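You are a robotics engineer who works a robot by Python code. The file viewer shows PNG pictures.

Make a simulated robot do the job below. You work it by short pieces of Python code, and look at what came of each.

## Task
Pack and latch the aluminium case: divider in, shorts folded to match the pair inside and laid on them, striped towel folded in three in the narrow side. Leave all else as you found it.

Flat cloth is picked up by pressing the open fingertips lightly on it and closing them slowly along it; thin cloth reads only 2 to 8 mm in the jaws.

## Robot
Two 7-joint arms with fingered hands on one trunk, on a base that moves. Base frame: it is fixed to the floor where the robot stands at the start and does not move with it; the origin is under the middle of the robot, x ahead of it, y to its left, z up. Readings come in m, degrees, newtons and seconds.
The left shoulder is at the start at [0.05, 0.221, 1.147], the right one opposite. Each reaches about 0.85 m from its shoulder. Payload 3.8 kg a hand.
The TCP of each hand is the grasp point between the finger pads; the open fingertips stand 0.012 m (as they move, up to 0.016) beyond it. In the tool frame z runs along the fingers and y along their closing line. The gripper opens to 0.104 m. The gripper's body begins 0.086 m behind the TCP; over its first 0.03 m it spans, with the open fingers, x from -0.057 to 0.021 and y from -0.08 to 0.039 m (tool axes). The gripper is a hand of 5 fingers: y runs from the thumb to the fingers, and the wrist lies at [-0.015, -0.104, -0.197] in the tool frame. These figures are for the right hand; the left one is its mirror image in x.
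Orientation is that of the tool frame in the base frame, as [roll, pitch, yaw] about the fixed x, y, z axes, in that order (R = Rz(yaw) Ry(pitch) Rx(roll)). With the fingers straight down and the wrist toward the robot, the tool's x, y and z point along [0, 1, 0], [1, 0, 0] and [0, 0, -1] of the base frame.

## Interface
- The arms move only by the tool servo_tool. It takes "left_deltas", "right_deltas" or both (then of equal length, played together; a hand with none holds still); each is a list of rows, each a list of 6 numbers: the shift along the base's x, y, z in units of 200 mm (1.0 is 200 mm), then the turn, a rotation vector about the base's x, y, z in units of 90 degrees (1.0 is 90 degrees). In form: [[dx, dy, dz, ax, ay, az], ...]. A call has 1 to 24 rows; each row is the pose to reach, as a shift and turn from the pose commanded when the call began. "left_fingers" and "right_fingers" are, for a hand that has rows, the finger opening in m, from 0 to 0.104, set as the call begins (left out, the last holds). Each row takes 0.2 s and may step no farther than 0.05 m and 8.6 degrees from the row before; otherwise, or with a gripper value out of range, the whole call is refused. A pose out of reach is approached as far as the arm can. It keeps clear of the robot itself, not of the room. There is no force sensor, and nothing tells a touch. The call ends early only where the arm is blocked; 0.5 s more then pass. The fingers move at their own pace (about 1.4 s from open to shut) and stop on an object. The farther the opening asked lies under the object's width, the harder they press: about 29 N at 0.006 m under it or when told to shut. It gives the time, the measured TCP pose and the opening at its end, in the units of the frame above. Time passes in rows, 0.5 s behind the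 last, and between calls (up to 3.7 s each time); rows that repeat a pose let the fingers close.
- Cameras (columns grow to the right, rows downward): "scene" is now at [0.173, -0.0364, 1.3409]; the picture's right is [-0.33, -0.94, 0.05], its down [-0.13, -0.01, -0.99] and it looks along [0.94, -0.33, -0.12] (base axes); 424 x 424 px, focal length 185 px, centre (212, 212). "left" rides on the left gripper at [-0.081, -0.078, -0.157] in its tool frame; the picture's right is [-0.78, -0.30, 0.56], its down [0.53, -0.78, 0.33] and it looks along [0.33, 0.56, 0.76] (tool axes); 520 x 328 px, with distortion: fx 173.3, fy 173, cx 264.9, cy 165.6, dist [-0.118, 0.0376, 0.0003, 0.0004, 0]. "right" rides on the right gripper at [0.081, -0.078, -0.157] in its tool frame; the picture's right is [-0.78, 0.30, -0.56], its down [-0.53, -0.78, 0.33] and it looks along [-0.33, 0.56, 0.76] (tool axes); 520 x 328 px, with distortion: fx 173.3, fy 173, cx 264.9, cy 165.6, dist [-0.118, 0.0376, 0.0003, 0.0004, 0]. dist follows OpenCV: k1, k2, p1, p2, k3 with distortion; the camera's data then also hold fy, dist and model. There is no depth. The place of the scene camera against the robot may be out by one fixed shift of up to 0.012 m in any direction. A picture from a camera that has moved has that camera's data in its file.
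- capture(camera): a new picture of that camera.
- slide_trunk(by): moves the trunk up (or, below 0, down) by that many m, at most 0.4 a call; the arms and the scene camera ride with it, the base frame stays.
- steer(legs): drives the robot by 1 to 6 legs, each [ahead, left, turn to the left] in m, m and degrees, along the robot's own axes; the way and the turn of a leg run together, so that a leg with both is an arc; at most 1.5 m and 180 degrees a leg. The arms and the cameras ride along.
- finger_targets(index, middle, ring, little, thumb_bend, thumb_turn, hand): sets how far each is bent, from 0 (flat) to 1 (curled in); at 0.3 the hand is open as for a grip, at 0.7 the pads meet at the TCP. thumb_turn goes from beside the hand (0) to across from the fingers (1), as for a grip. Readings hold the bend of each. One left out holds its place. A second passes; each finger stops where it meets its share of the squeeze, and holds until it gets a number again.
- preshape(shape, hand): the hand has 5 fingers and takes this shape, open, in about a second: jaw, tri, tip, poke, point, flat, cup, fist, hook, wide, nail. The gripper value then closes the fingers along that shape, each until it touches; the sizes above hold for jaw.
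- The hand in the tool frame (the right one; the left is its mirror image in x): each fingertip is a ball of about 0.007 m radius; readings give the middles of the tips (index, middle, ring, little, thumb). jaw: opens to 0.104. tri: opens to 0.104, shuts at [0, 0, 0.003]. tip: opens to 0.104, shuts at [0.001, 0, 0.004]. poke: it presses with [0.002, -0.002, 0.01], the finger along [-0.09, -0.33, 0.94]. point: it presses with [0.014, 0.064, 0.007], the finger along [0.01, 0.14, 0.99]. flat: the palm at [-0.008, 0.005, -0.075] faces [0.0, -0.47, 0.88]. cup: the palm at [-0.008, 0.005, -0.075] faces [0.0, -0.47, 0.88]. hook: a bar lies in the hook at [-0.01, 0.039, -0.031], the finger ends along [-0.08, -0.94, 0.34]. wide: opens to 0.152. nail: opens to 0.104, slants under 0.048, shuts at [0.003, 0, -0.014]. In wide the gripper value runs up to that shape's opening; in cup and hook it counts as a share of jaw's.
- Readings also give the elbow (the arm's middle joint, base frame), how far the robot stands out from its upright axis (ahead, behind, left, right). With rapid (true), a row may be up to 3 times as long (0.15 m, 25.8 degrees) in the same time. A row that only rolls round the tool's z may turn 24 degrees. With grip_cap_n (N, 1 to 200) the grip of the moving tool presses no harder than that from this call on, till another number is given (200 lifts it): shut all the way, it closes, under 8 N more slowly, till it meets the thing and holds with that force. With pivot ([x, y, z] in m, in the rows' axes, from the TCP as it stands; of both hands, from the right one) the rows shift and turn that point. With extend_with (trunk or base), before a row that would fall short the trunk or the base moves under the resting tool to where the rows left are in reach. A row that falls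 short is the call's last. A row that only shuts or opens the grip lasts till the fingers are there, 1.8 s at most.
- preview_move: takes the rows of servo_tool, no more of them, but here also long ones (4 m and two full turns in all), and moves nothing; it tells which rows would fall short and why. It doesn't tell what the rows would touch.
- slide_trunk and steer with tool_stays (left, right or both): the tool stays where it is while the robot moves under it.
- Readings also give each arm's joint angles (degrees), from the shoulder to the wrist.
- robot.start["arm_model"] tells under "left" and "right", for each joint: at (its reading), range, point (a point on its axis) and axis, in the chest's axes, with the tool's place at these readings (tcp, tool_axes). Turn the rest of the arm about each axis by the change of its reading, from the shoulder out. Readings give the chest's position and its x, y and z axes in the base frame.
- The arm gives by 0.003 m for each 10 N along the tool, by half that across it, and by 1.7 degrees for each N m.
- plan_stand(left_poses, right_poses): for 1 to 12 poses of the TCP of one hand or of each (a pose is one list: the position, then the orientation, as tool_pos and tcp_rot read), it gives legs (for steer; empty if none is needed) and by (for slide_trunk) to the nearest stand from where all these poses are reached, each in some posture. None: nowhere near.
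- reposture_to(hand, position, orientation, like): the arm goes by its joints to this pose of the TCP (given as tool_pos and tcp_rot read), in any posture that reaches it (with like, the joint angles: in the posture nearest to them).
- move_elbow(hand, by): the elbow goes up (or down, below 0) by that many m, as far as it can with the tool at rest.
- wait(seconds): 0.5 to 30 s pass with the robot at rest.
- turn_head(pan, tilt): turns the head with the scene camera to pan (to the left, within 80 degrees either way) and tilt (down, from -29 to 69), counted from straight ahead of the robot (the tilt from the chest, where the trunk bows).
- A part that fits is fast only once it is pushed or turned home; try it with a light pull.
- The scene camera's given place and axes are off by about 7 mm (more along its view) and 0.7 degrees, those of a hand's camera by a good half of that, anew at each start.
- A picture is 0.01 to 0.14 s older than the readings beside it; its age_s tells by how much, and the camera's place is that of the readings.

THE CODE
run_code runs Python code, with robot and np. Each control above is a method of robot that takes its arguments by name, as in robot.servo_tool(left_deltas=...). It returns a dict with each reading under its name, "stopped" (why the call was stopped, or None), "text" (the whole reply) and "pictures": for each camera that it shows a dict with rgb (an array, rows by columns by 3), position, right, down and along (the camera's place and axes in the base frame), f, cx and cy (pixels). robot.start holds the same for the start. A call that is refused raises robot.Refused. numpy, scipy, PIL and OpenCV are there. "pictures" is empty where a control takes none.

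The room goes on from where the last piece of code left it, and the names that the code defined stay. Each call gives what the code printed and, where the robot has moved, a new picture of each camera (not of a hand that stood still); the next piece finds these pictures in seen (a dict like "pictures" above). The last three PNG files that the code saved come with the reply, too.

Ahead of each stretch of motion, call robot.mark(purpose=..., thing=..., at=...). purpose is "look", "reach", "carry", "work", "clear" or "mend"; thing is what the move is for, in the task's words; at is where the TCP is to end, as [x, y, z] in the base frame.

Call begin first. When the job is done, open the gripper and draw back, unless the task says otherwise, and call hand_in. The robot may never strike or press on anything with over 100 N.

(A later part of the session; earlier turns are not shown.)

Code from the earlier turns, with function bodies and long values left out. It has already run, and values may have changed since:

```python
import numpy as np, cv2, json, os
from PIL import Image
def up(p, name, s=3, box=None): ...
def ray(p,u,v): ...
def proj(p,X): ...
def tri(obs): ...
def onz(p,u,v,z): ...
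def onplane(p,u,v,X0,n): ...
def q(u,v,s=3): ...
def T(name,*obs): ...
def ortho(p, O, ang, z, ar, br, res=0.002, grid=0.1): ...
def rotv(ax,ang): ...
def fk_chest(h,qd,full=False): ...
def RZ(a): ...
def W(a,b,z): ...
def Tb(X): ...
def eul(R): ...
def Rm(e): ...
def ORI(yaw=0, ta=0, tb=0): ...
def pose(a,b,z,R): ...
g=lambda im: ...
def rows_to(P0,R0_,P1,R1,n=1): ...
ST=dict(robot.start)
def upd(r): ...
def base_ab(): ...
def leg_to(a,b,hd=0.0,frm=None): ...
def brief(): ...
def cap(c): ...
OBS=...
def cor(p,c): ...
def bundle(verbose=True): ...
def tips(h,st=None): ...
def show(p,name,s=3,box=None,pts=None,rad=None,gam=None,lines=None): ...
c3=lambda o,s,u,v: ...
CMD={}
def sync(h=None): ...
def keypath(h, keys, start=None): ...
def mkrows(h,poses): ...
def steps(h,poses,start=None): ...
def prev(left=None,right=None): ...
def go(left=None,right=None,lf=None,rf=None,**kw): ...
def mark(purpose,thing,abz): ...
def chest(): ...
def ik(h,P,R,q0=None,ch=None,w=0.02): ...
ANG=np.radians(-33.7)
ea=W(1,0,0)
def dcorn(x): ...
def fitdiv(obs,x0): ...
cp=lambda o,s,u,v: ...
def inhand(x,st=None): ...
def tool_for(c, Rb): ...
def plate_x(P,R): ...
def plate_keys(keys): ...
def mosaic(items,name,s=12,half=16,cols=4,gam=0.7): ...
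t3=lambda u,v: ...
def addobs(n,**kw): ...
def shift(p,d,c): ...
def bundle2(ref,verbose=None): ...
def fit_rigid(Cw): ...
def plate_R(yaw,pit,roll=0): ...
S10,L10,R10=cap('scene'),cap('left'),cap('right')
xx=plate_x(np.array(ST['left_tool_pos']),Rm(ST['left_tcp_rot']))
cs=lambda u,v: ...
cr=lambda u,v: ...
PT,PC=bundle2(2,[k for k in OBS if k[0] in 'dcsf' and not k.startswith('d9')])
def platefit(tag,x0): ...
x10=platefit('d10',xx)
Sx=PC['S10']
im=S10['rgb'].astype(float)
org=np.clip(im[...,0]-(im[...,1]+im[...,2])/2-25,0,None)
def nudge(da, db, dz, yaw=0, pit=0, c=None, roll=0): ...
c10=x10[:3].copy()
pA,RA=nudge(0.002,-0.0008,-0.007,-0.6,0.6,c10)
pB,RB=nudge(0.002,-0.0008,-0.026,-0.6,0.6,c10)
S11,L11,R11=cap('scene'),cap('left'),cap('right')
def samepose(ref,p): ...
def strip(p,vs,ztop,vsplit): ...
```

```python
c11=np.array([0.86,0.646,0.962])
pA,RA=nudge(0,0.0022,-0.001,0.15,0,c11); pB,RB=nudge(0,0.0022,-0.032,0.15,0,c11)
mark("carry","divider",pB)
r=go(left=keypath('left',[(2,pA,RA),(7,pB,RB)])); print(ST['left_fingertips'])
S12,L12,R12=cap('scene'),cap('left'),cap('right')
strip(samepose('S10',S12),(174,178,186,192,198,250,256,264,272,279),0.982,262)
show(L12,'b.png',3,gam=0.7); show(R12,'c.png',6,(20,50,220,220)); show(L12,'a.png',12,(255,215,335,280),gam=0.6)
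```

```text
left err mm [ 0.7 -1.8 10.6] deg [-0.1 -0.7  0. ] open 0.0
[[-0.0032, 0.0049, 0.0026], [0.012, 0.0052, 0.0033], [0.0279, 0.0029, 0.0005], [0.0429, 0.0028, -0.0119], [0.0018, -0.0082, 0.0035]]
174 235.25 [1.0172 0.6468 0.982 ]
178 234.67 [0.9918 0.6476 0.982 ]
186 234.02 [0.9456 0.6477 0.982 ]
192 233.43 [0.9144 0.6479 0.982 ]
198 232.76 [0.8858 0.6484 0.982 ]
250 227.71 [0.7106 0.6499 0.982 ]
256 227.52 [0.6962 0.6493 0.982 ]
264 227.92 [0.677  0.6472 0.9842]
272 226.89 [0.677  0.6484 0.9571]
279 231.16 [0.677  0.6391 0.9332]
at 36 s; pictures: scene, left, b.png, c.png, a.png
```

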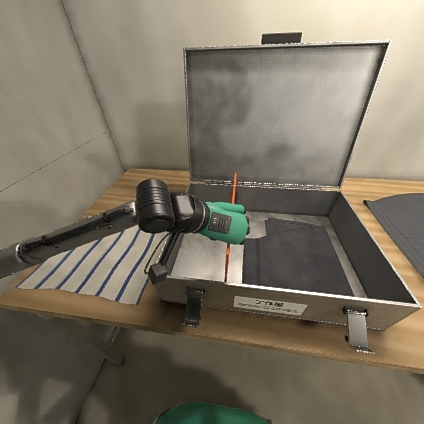

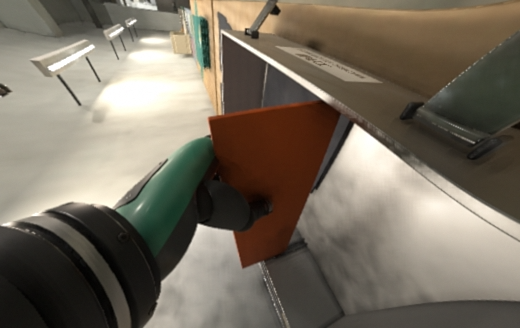

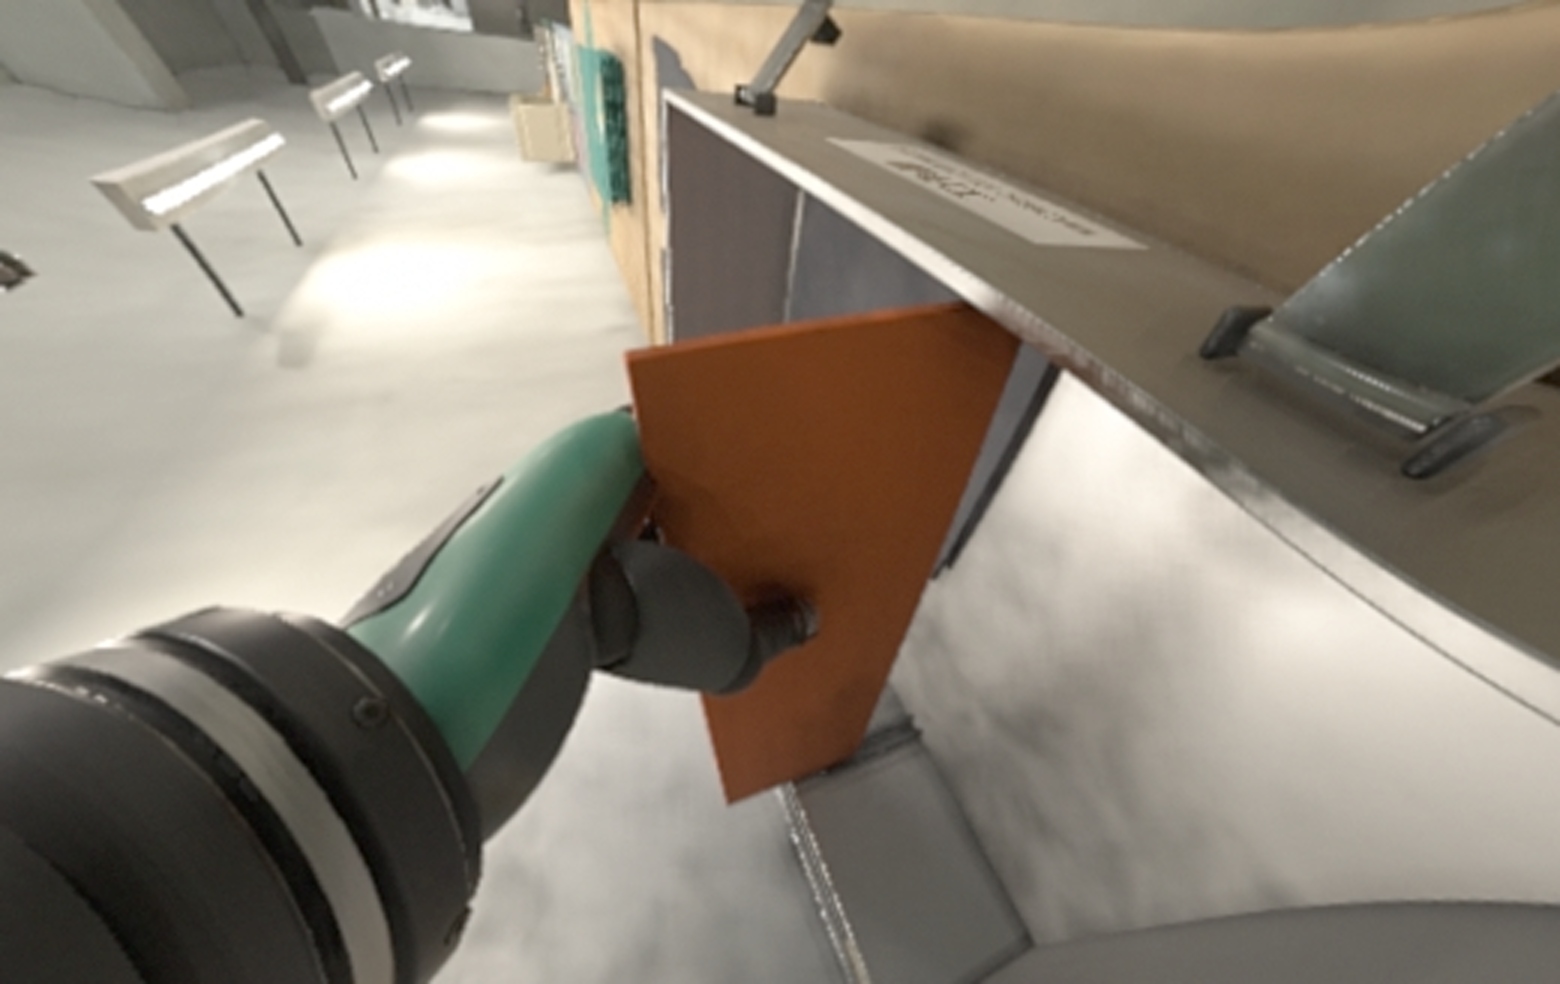

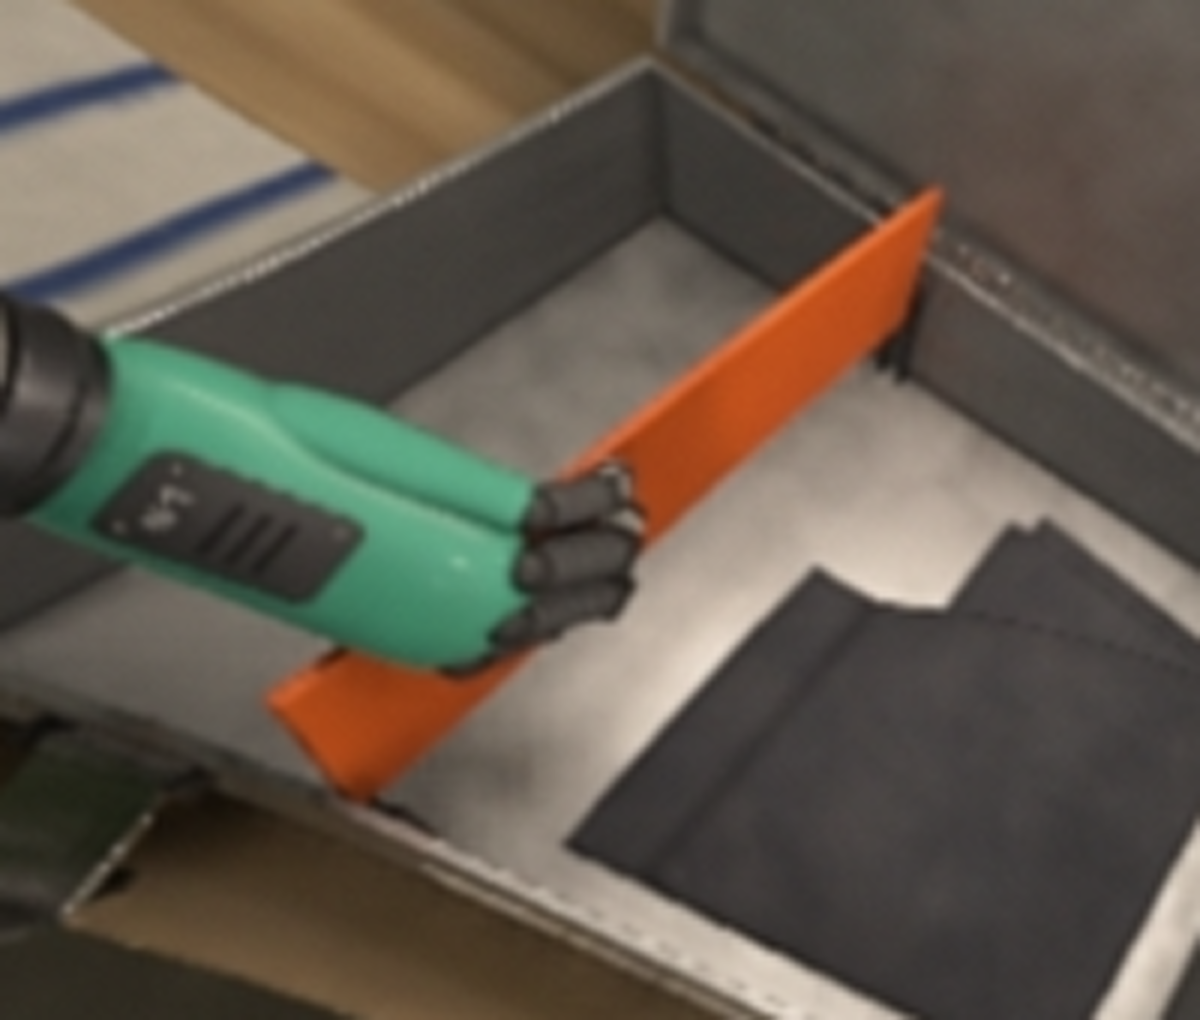

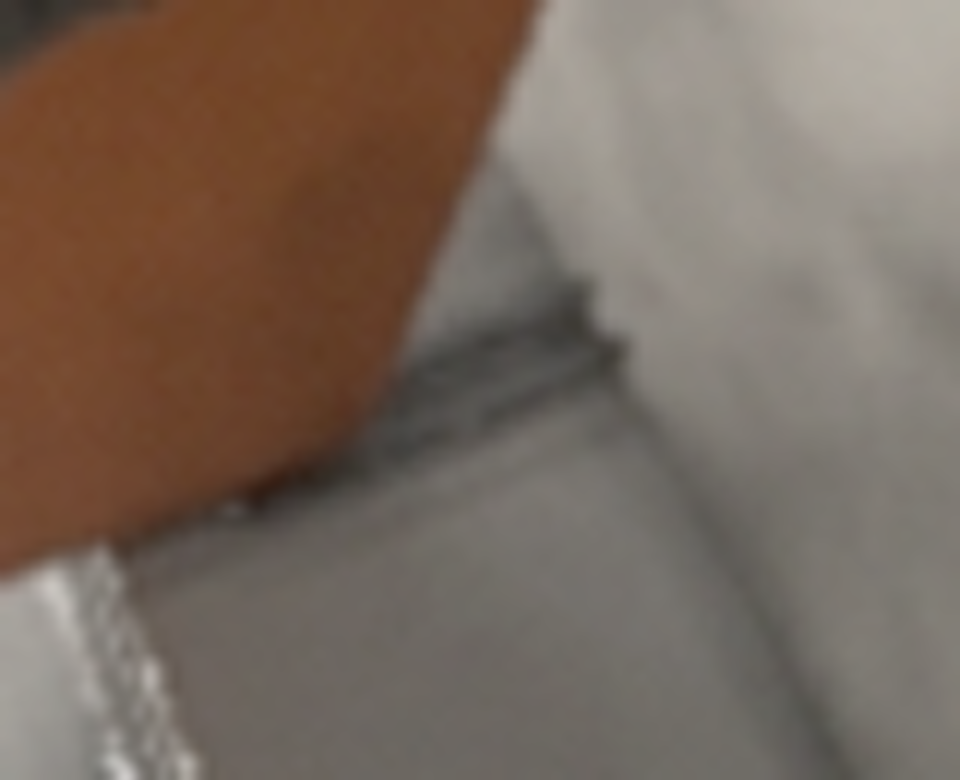

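```python
def rails(bc,a0=0.676,a1=0.685,zt=0.899,zb=0.813):
    Ls=[]
    for s in(-1,1):
        for bb in(bc+s*0.005,bc+s*0.009):
            Ls.append([W(a0,bb,zt),W(a1,bb,zt),W(a1,bb,zb)])
    return Ls
im1=show(PC['R9'],None,24,(70,174,102,198),gam=0.7); im2=show(PC['R9'],None,24,(70,174,102,198),gam=0.7,lines=rails(0.649))
im3=show(PC['L2'],None,24,(210,304,242,328),gam=0.6); im4=show(PC['L2'],None,24,(210,304,242,328),gam=0.6,lines=rails(0.649))
Image.fromarray(np.vstack([np.hstack([im1,im2]),np.hstack([im3,im4])])).save('a.png')
im1=show(PC['R9'],None,24,(154,92,186,118),gam=0.7); im2=show(PC['R9'],None,24,(154,92,186,118),gam=0.7,lines=rails(0.6465,1.042,1.034))
im3=show(PC['L10'],None,20,(282,228,322,258),gam=0.7); im4=show(PC['L10'],None,20,(282,228,322,258),gam=0.7,lines=rails(0.6465,1.042,1.034))
Image.fromarray(np.vstack([np.hstack([im1,im2]),np.hstack([im3,im4])[:,:1536]])).save('b.png')
```

```text
at 36 s; pictures: a.png, b.png
```

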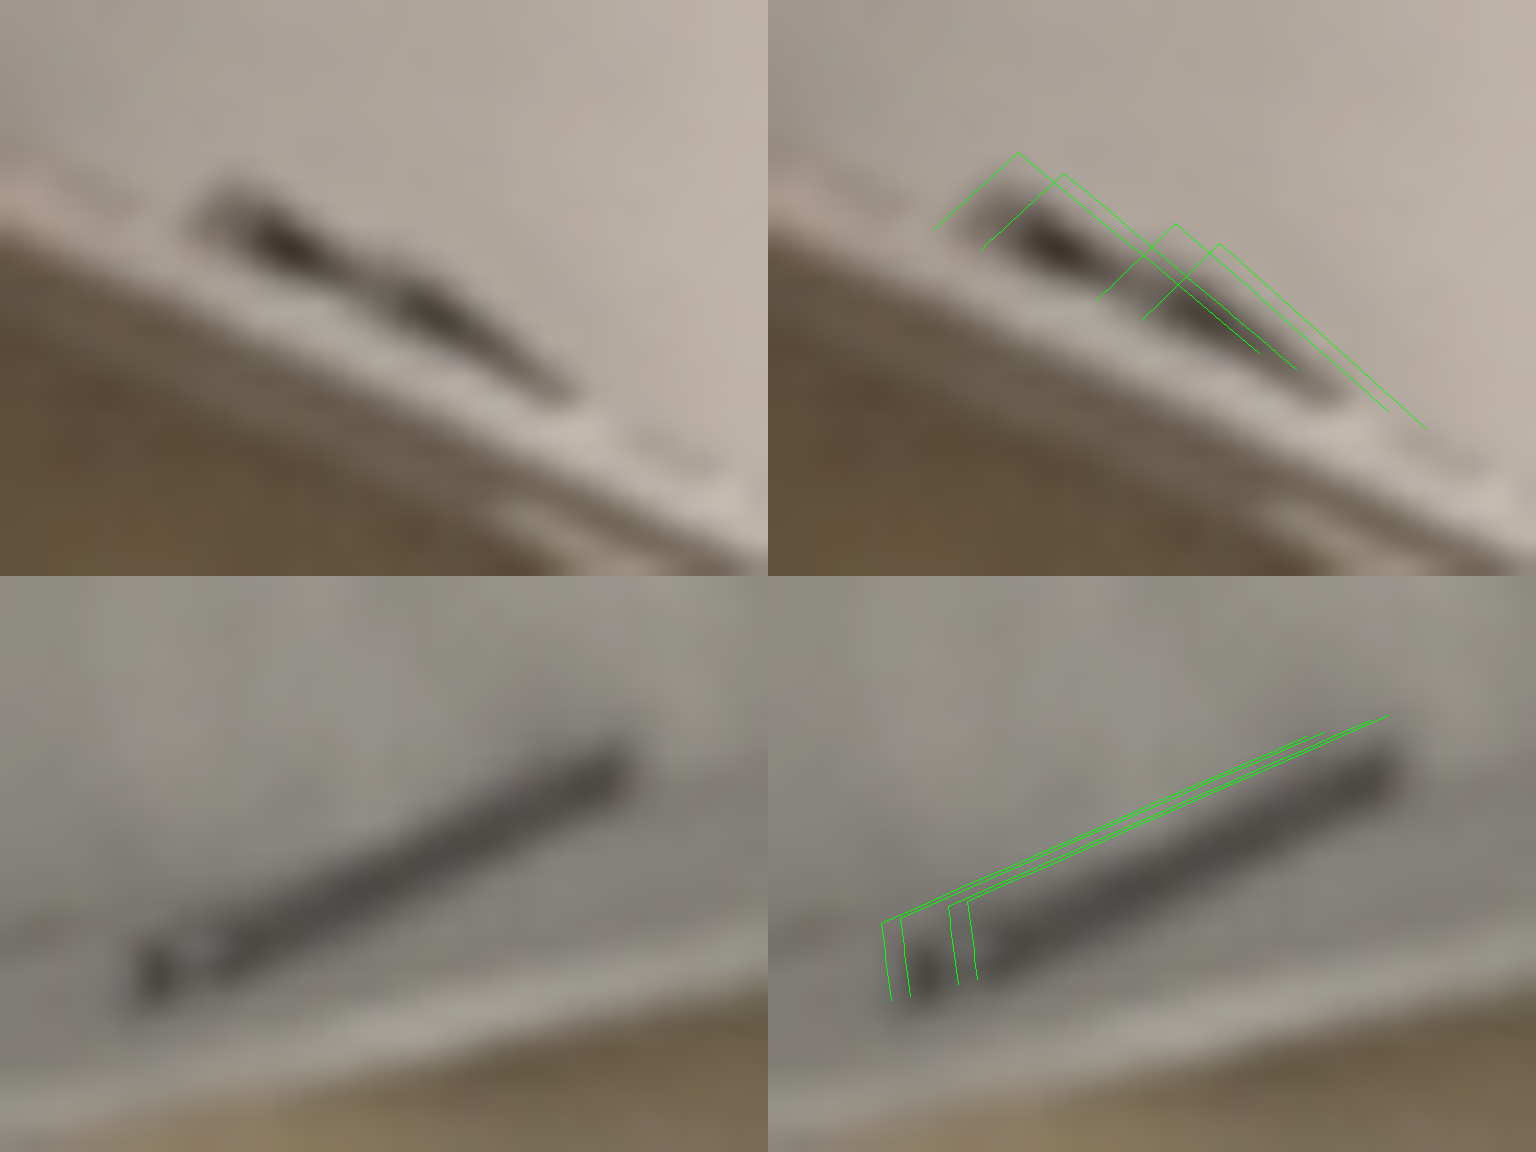

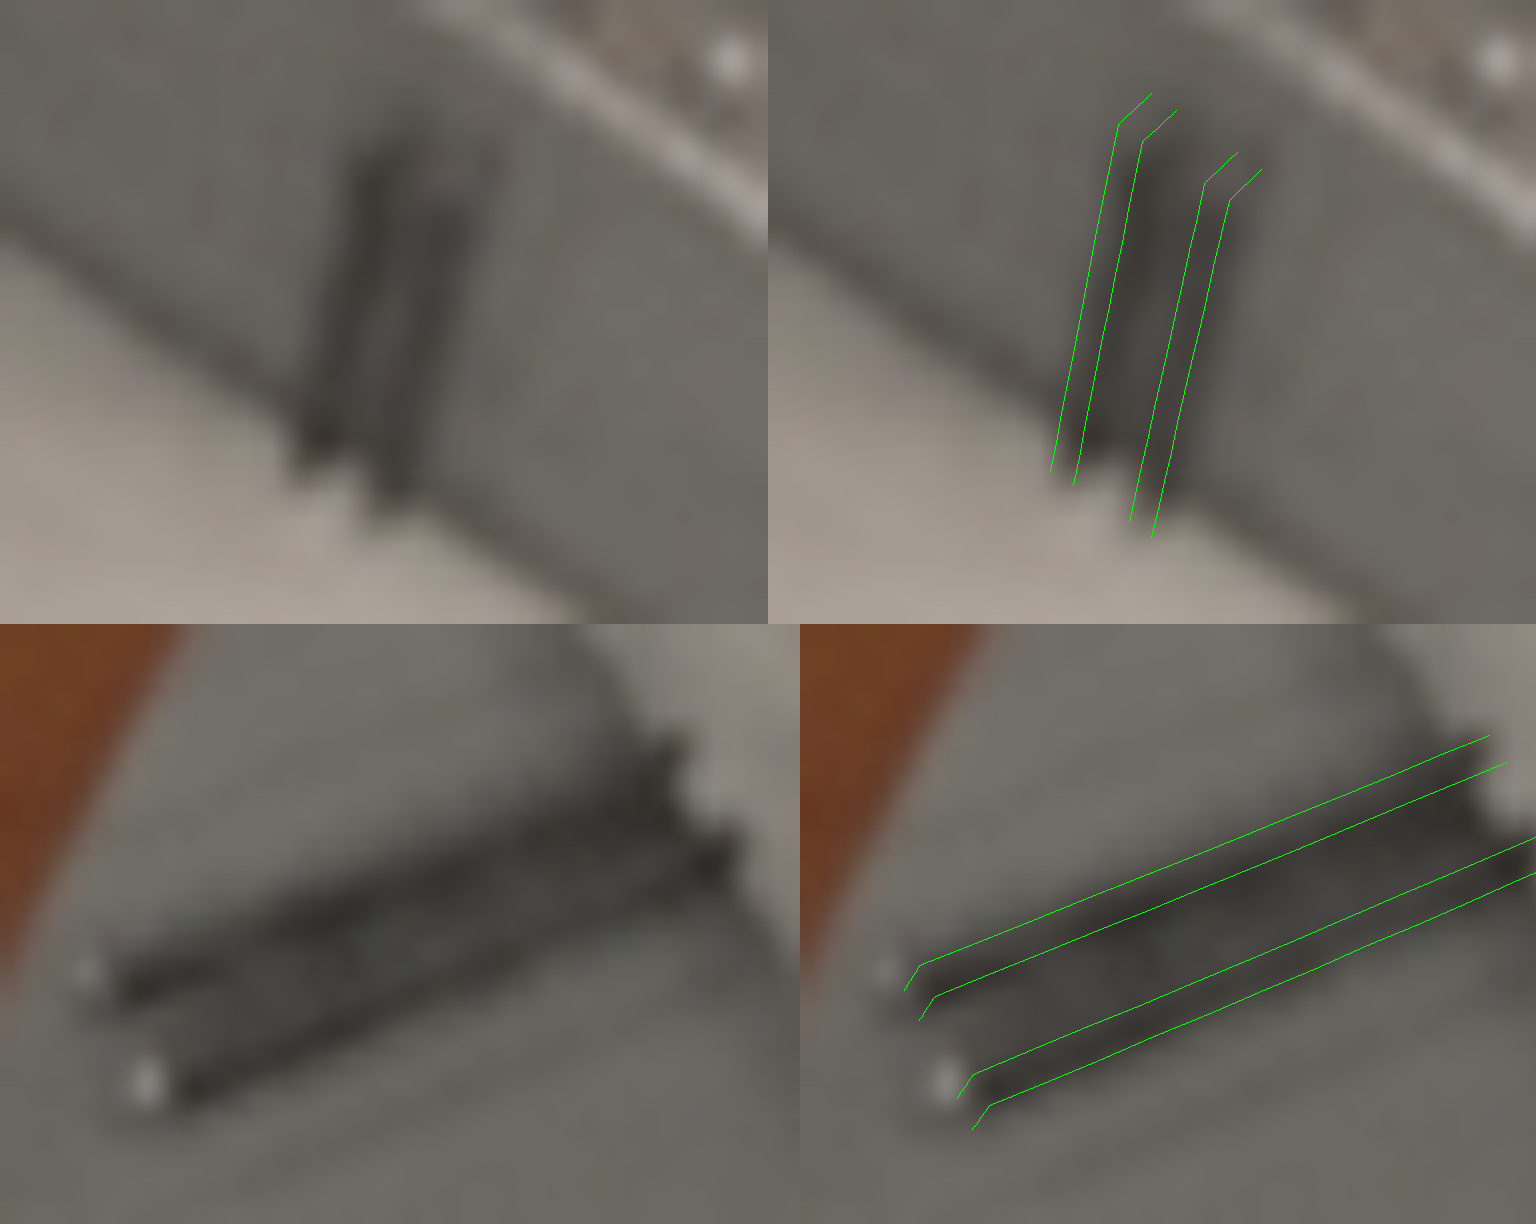

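```python
L12c,R12c,S12c=cor(L12,'L'),cor(R12,'R'),cor(S12,'S')
tn=tri([(L12c,*q(626,352)),(R12c,*cr(268,703))]); tf=tri([(L12c,*q(728,803)),(R12c,*cr(940,186))]); bf=tri([(L12c,*cp((255,215),12,340,452)),(R12c,*cr(905,322))])
print(Tb(tn[0]),tn[1],Tb(tf[0]),tf[1],Tb(bf[0]),bf[1])
x12=fitdiv([(L12c,0,q(626,352)),(R12c,0,cr(268,703)),(L12c,3,q(728,803)),(R12c,3,cr(940,186)),(L12c,2,cp((255,215),12,340,452)),(R12c,2,cr(905,322))],x10)
C=dcorn(x12); print(Tb(C))
im1=show(R12c,None,16,(55,155,105,200),gam=0.7); im2=show(R12c,None,16,(55,155,105,200),gam=0.7,lines=rails(0.649)+[list(C)+[C[0]]])
Image.fromarray(np.hstack([im1,im2])).save('a.png')
show(S12c,'b.png',16,(205,235,255,295),gam=0.7,lines=rails(0.649)+[list(C)+[C[0]]])
show(L12c,'c.png',6,(190,70,380,200),gam=0.6,lines=rails(0.649)+[list(C)+[C[0]]])
print(Tb(onz(S12c,149.8,275.8,0.922)),Tb(tri([(L12c,*q(664,88)),(R12c,212.4,248.6)])[0]))
```

```text
[0.6828 0.6504 1.0052] [0.0015 0.0015] [1.0462 0.646  0.974 ] [0.0003 0.0003] [1.035  0.6459 0.8751] [0.0048 0.0048]
res [ 0.1 -0.5  0.1 -1.5 -0.8  0.4  0.5 -0.4  1.5 -1.5 -0.3 -1.6]
[[0.6837 0.6511 1.0056]
 [0.6752 0.6526 0.902 ]
 [1.0389 0.6471 0.872 ]
 [1.0474 0.6456 0.9756]]
[0.6693 0.8119 0.922 ] [0.6663 0.2961 0.9255]
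at 36 s; pictures: a.png, b.png, c.png
```

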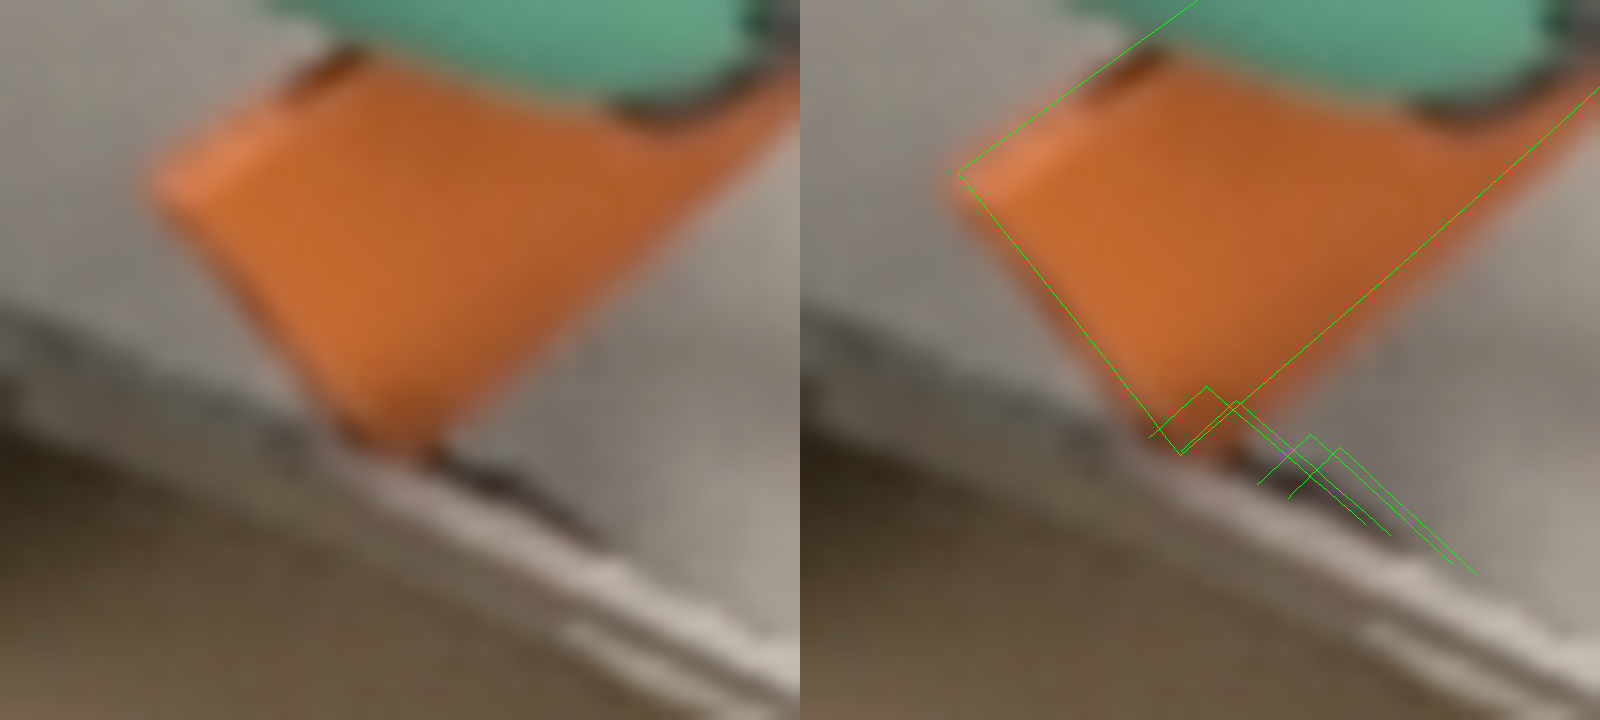

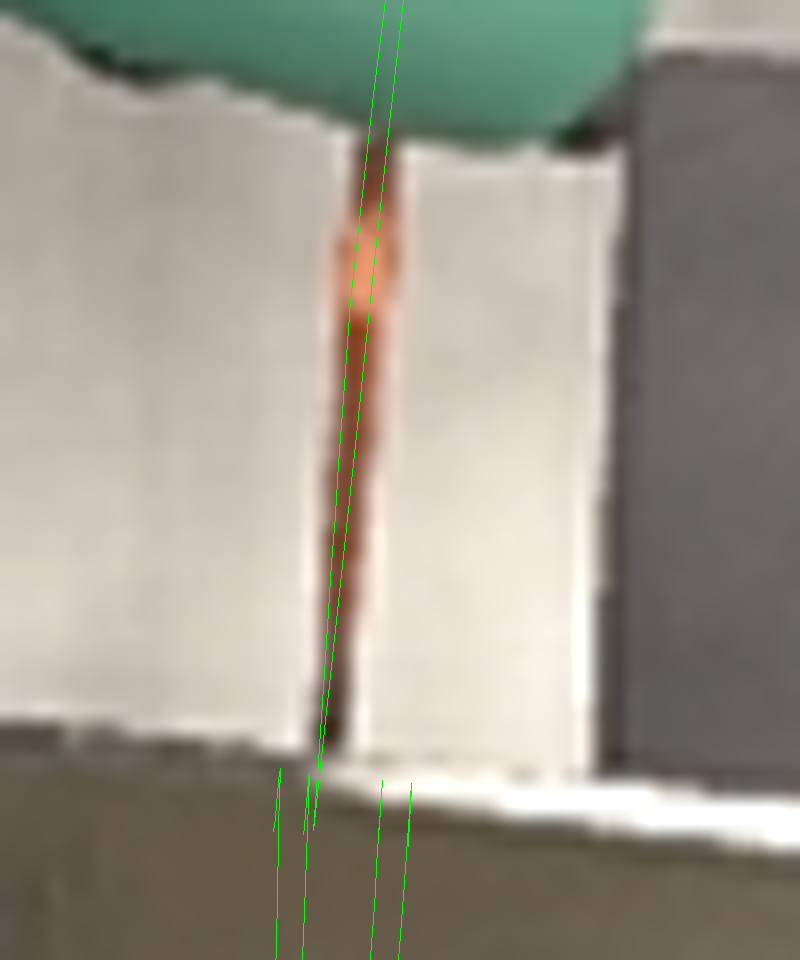

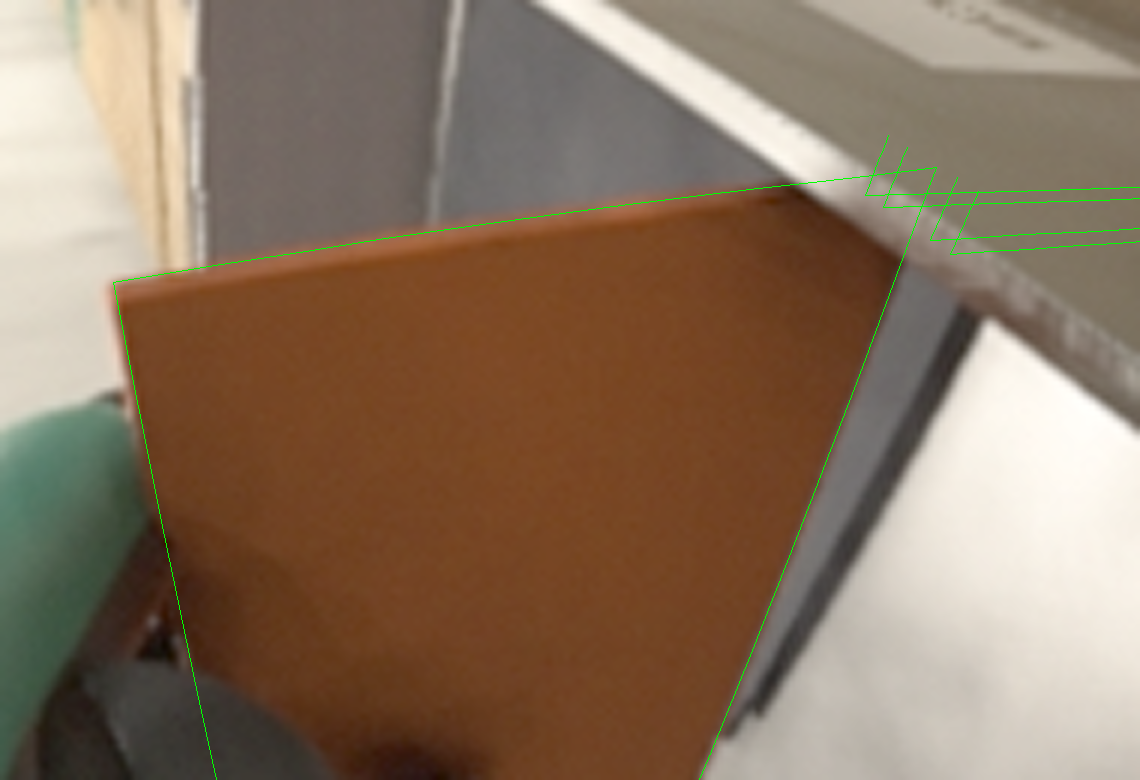

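```python
CMD['left_old']=CMD['left']
P,R=CMD['left']; base_cmd=(P+np.array([0,0,0.0115]),R)
def nudge2(start,pivots,dz):
    P,R=start
    for c,ax,ang in pivots:
        dR=rotv(W(*ax),np.radians(ang)); cw=W(*c); P=cw+dR@(P-cw); R=dR@R
    return Tb(P)+np.array([0,0,dz]),R
pv=[((0.676,0.652,0.902),(0,-1,0),2.6),((1.04,0.647,0.9),(0,0,1),0.62)]
p0,R0a=nudge2(base_cmd,pv[:1],0.002); pA,RA=nudge2(base_cmd,pv,0.002); pB,RB=nudge2(base_cmd,pv,-0.016)
mark("mend","divider",pB)
r=go(left=keypath('left',[(3,p0,R0a),(5,pA,RA),(9,pB,RB)])); print(ST['left_fingertips'])
S13,L13,R13=cap('scene'),cap('left'),cap('right')
show(L13,'b.png',3,gam=0.7); show(R13,'c.png',6,(20,50,220,220))
```

```text
left err mm [ 2.3 -2.  10.6] deg [-0.6 -0.1  0.1] open 0.0
[[-0.0047, 0.007, 0.0032], [0.0131, 0.0047, 0.0042], [0.0271, 0.0018, -0.0006], [0.0429, 0.0028, -0.0119], [0.0016, -0.0074, 0.0021]]
at 38 s; pictures: scene, b.png, c.png
```

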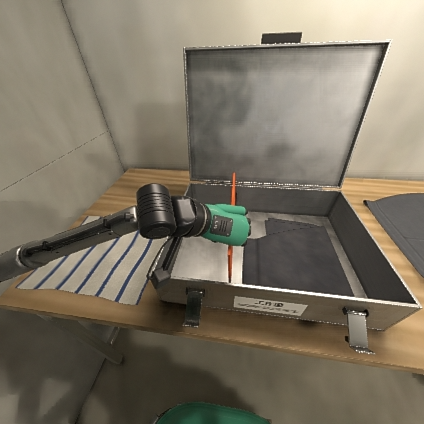

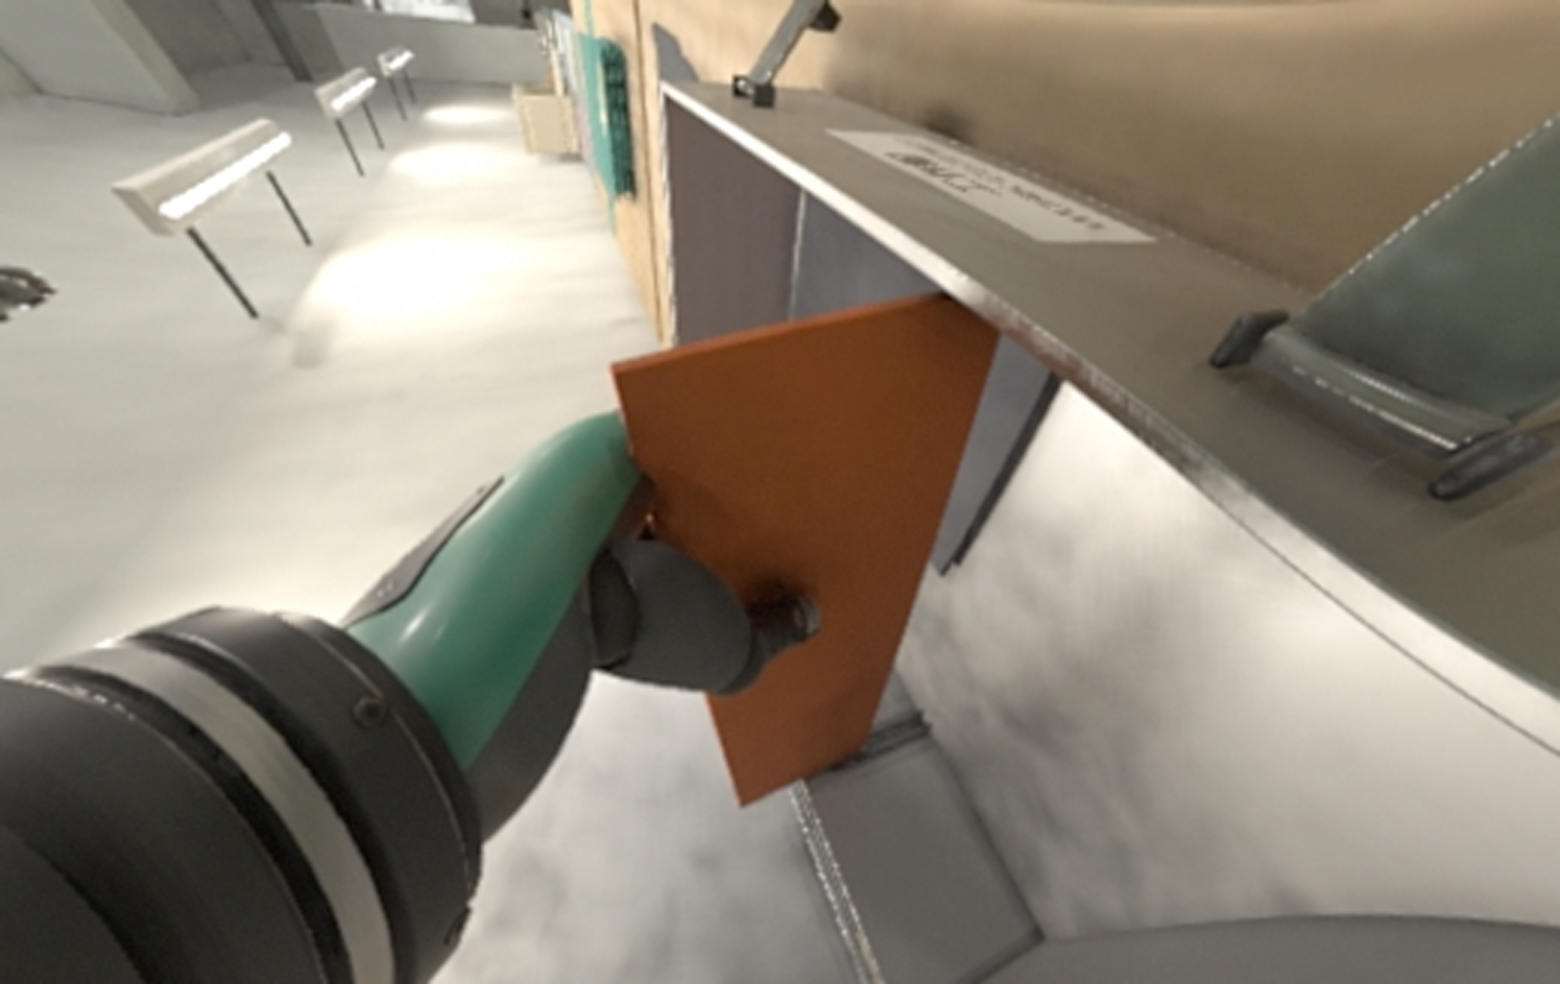

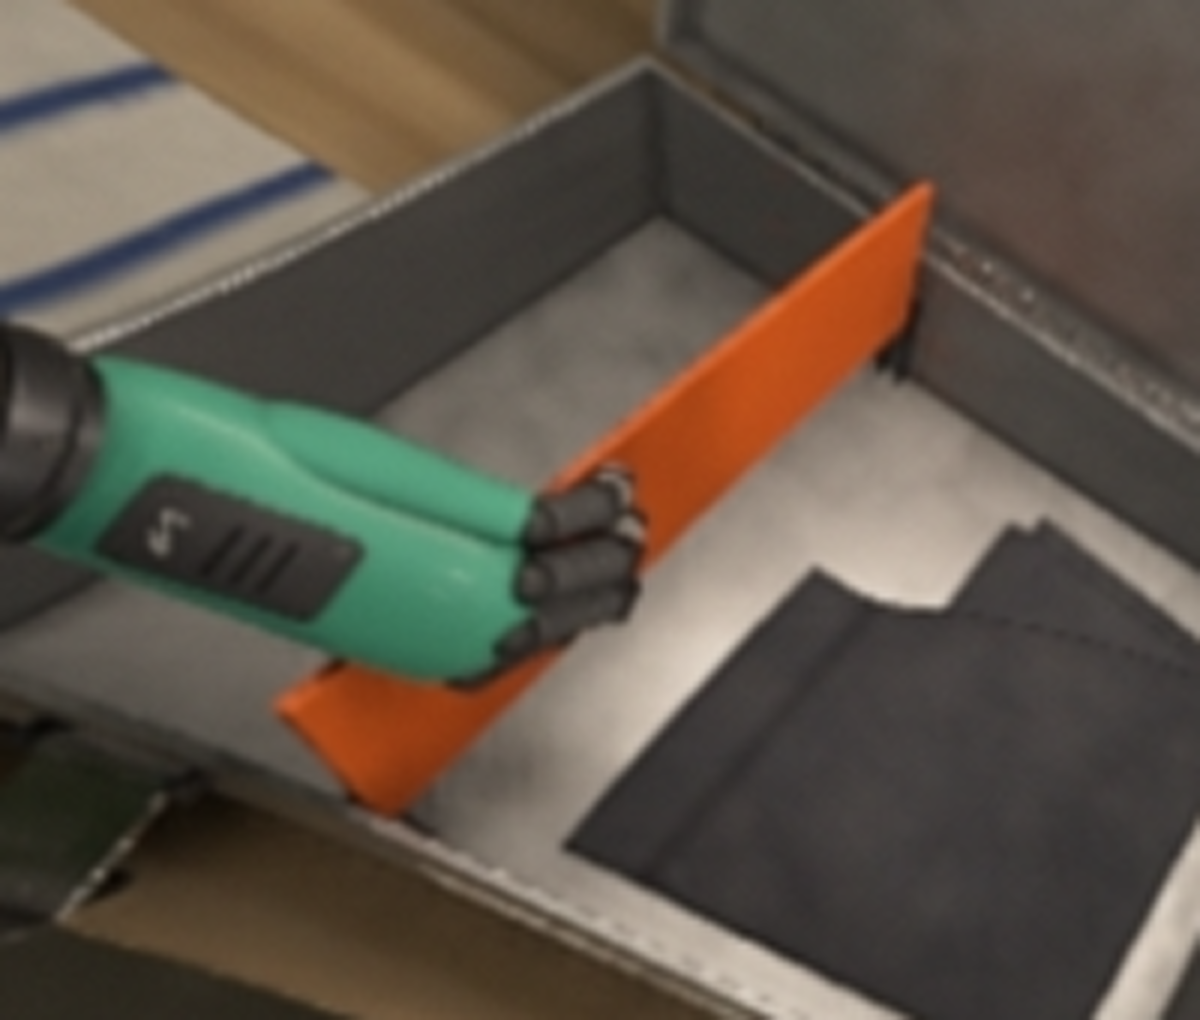

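```python
L13c,R13c,S13c=cor(L13,'L'),cor(R13,'R'),cor(S13,'S')
im1=show(R13c,None,16,(55,155,105,200),gam=0.7); im2=show(R13c,None,16,(55,155,105,200),gam=0.7,lines=rails(0.649))
Image.fromarray(np.hstack([im1,im2])).save('a.png')
im1=show(S12c,None,16,(205,235,255,295),gam=0.7,lines=rails(0.649)); im2=show(S13c,None,16,(205,235,255,295),gam=0.7,lines=rails(0.649))
Image.fromarray(np.hstack([im1,im2])).save('b.png')
def strip2(p,vs,ztop,vsplit,an=0.68):
    im=p['rgb'].astype(float); org=np.clip(im[...,0]-(im[...,1]+im[...,2])/2-18,0,None)
    for v in vs:
        w_=org[v,222:240]
        if w_.sum()<20: continue
        u=(w_*np.arange(222,240)).sum()/w_.sum()
        X=onplane(p,u,v,W(0.86,0,ztop),[0,0,1]) if v<vsplit else onplane(p,u,v,W(an,0,0),ea)
        print(v,round(u,2),Tb(X),end=' | ')
    print()
for p in (S12c,S13c): strip2(p,(175,182,190,198,250,254,258,262,266,270,274,277),0.98,254)
print(Tb(tri([(L13c,*q(611,364)),(R13c,*cr(276,711))])[0]),Tb(tri([(L13c,*q(742,807)),(R13c,*cr(930,180))])[0]))
brief()
```

```text
175 235.15 [1.0157 0.6466 0.98  ] | 182 234.53 [0.9724 0.6468 0.98  ] | 190 233.55 [0.9282 0.6478 0.98  ] | 198 232.75 [0.8889 0.6483 0.98  ] | 250 227.87 [0.7115 0.6495 0.98  ] | 254 227.86 [0.68   0.6483 1.009 ] | 258 228.02 [0.68   0.6476 0.9972] | 262 228.44 [0.68   0.6465 0.985 ] | 266 228.22 [0.68   0.6465 0.972 ] | 270 227.82 [0.68   0.6468 0.9583] | 274 228.0 [0.68  0.646 0.944] | 277 229.74 [0.68   0.6421 0.9335] | 
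175 233.52 [1.0155 0.6516 0.98  ] | 182 233.47 [0.9724 0.6499 0.98  ] | 190 232.94 [0.9284 0.6494 0.98  ] | 198 232.78 [0.8894 0.648  0.98  ] | 250 230.07 [0.7126 0.645  0.98  ] | 254 229.71 [0.68   0.6449 1.0103] | 258 230.27 [0.68   0.6434 0.9988] | 262 230.24 [0.68   0.643  0.9865] | 266 230.17 [0.68   0.6426 0.9736] | 270 229.97 [0.68   0.6425 0.96  ] | 274 229.86 [0.68   0.6422 0.9458] | 277 230.19 [0.68   0.6411 0.9348] | 
[0.6829 0.6482 1.0065] [1.0465 0.6524 0.9749]
t 38.0 stopped None base [ 0.309  0.632 -0.1  ] chest [0.3192 0.6329 1.1524] trunk [-0.224, 0.232]
left [0.7885 0.6456 0.9545] y [-0.129 -0.989 -0.07 ] z [ 0.72  -0.045 -0.692] open 0.0 q [62.7, 47.4, -60.5, 127.6, 52.7, -55.3, -39.5] elb [0.55 1.05 1.03]
right [0.7096 0.3751 1.2767] y [ 1.    -0.003 -0.002] z [-0.002 -0.002 -1.   ] open 0.1033 q [119.4, 59.8, -52.3, 107.9, -90.3, 115.2, -134.6] elb [0.51 0.17 1.22]
at 38 s; pictures: a.png, b.png
```

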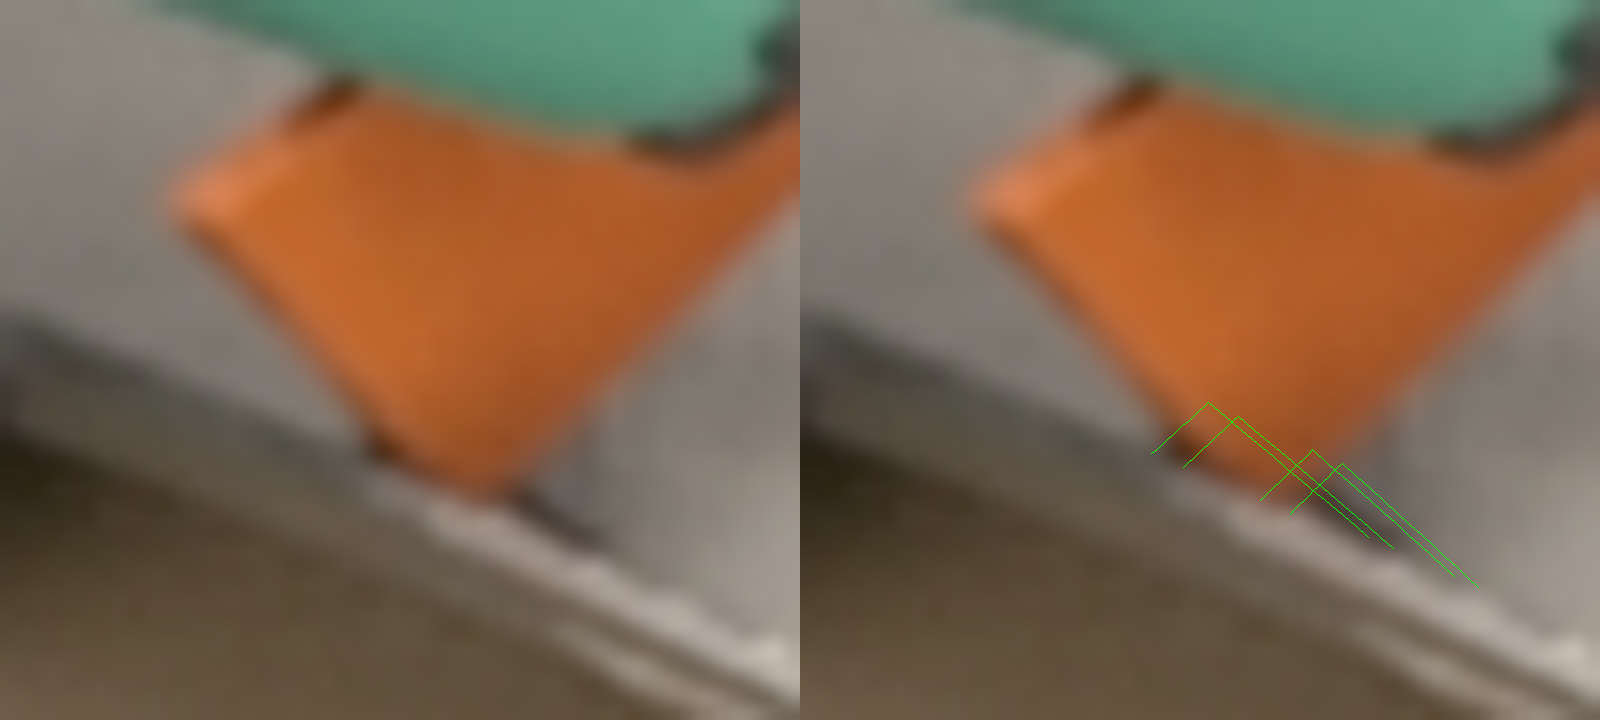

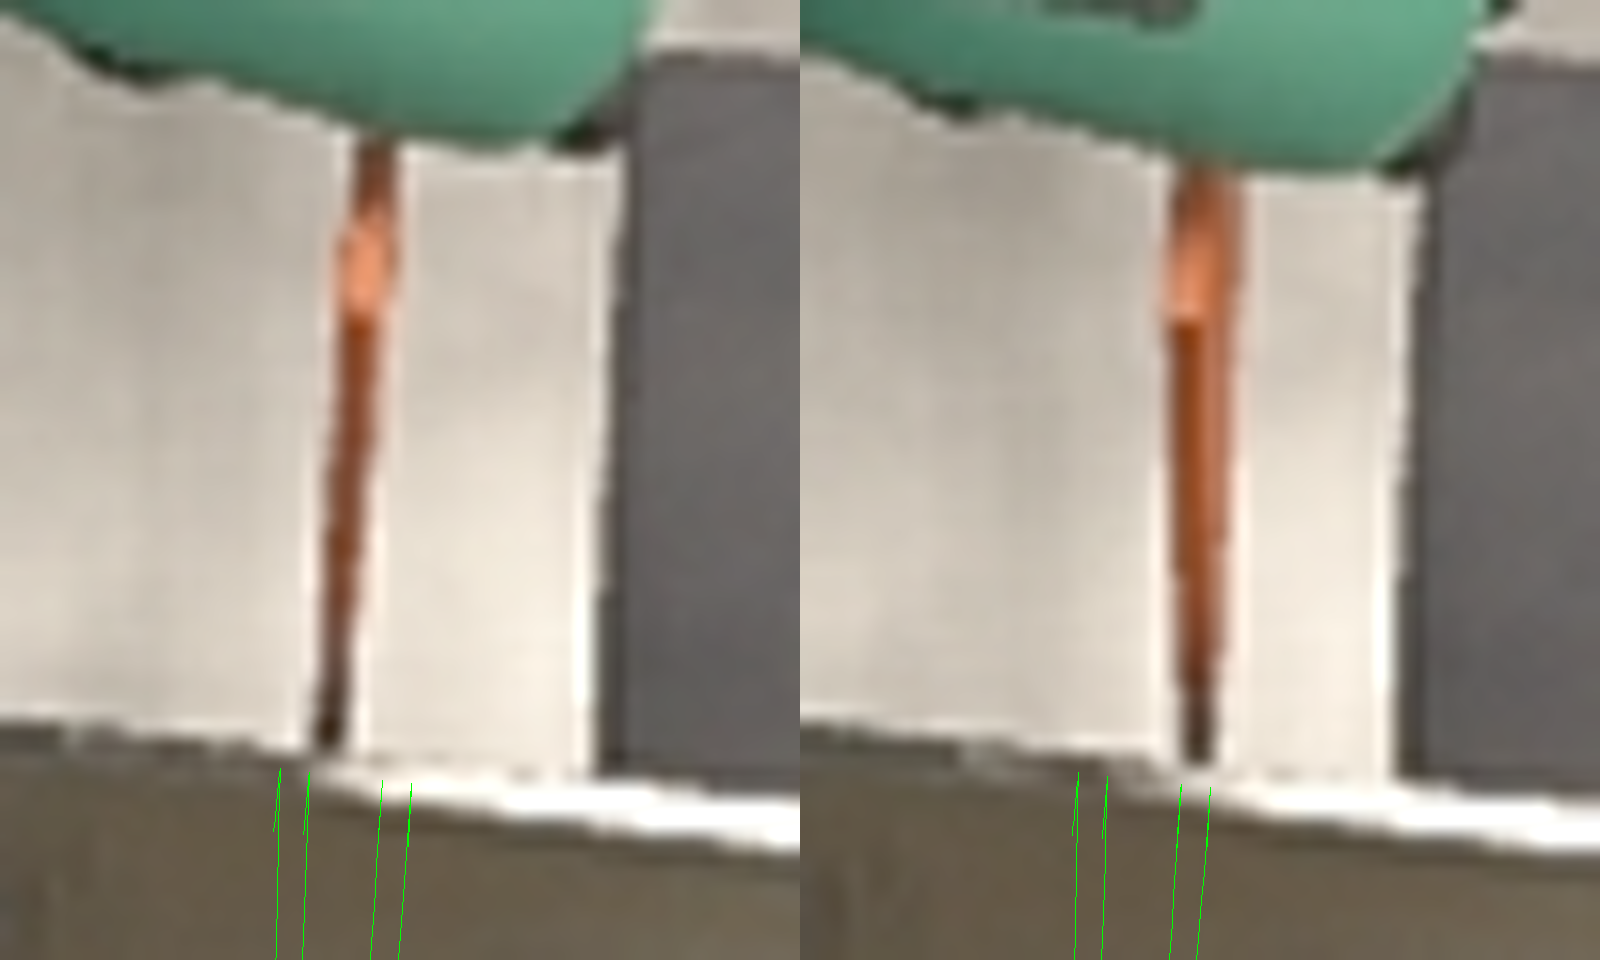

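```python
P,R=CMD['left']; base_cmd=(P+np.array([0,0,0.011]),R)
pv=[((0.676,0.642,0.902),(0,-1,0),3.0),((0.79,0.646,0.955),(1,0,0),1.5),((1.04,0.647,0.9),(0,0,1),-0.25)]
pA,RA=nudge2(base_cmd,pv,0.003)
mark("mend","divider",pA)
r=go(left=keypath('left',[(4,pA,RA)])); print(ST['left_fingertips'])
S14,L14,R14=cap('scene'),cap('left'),cap('right')
L14c,R14c,S14c=cor(L14,'L'),cor(R14,'R'),cor(S14,'S')
im1=show(R14c,None,16,(55,155,105,215),gam=0.7); im2=show(S14c,None,16,(205,235,255,295),gam=0.7,lines=rails(0.649))
Image.fromarray(np.hstack([im1,im2])).save('a.png')
show(L14,'b.png',3,gam=0.7); show(R14,'c.png',6,(20,50,220,220))
```

```text
left err mm [ 1.9 -1.7  1.7] deg [ 0.1 -0.2  0.2] open 0.0
[[-0.0031, 0.0062, 0.0043], [0.0131, 0.0047, 0.0042], [0.0271, 0.0018, -0.0006], [0.0429, 0.0028, -0.0119], [0.0, -0.0073, 0.002]]
at 39 s; pictures: scene, left, a.png, b.png, c.png
```

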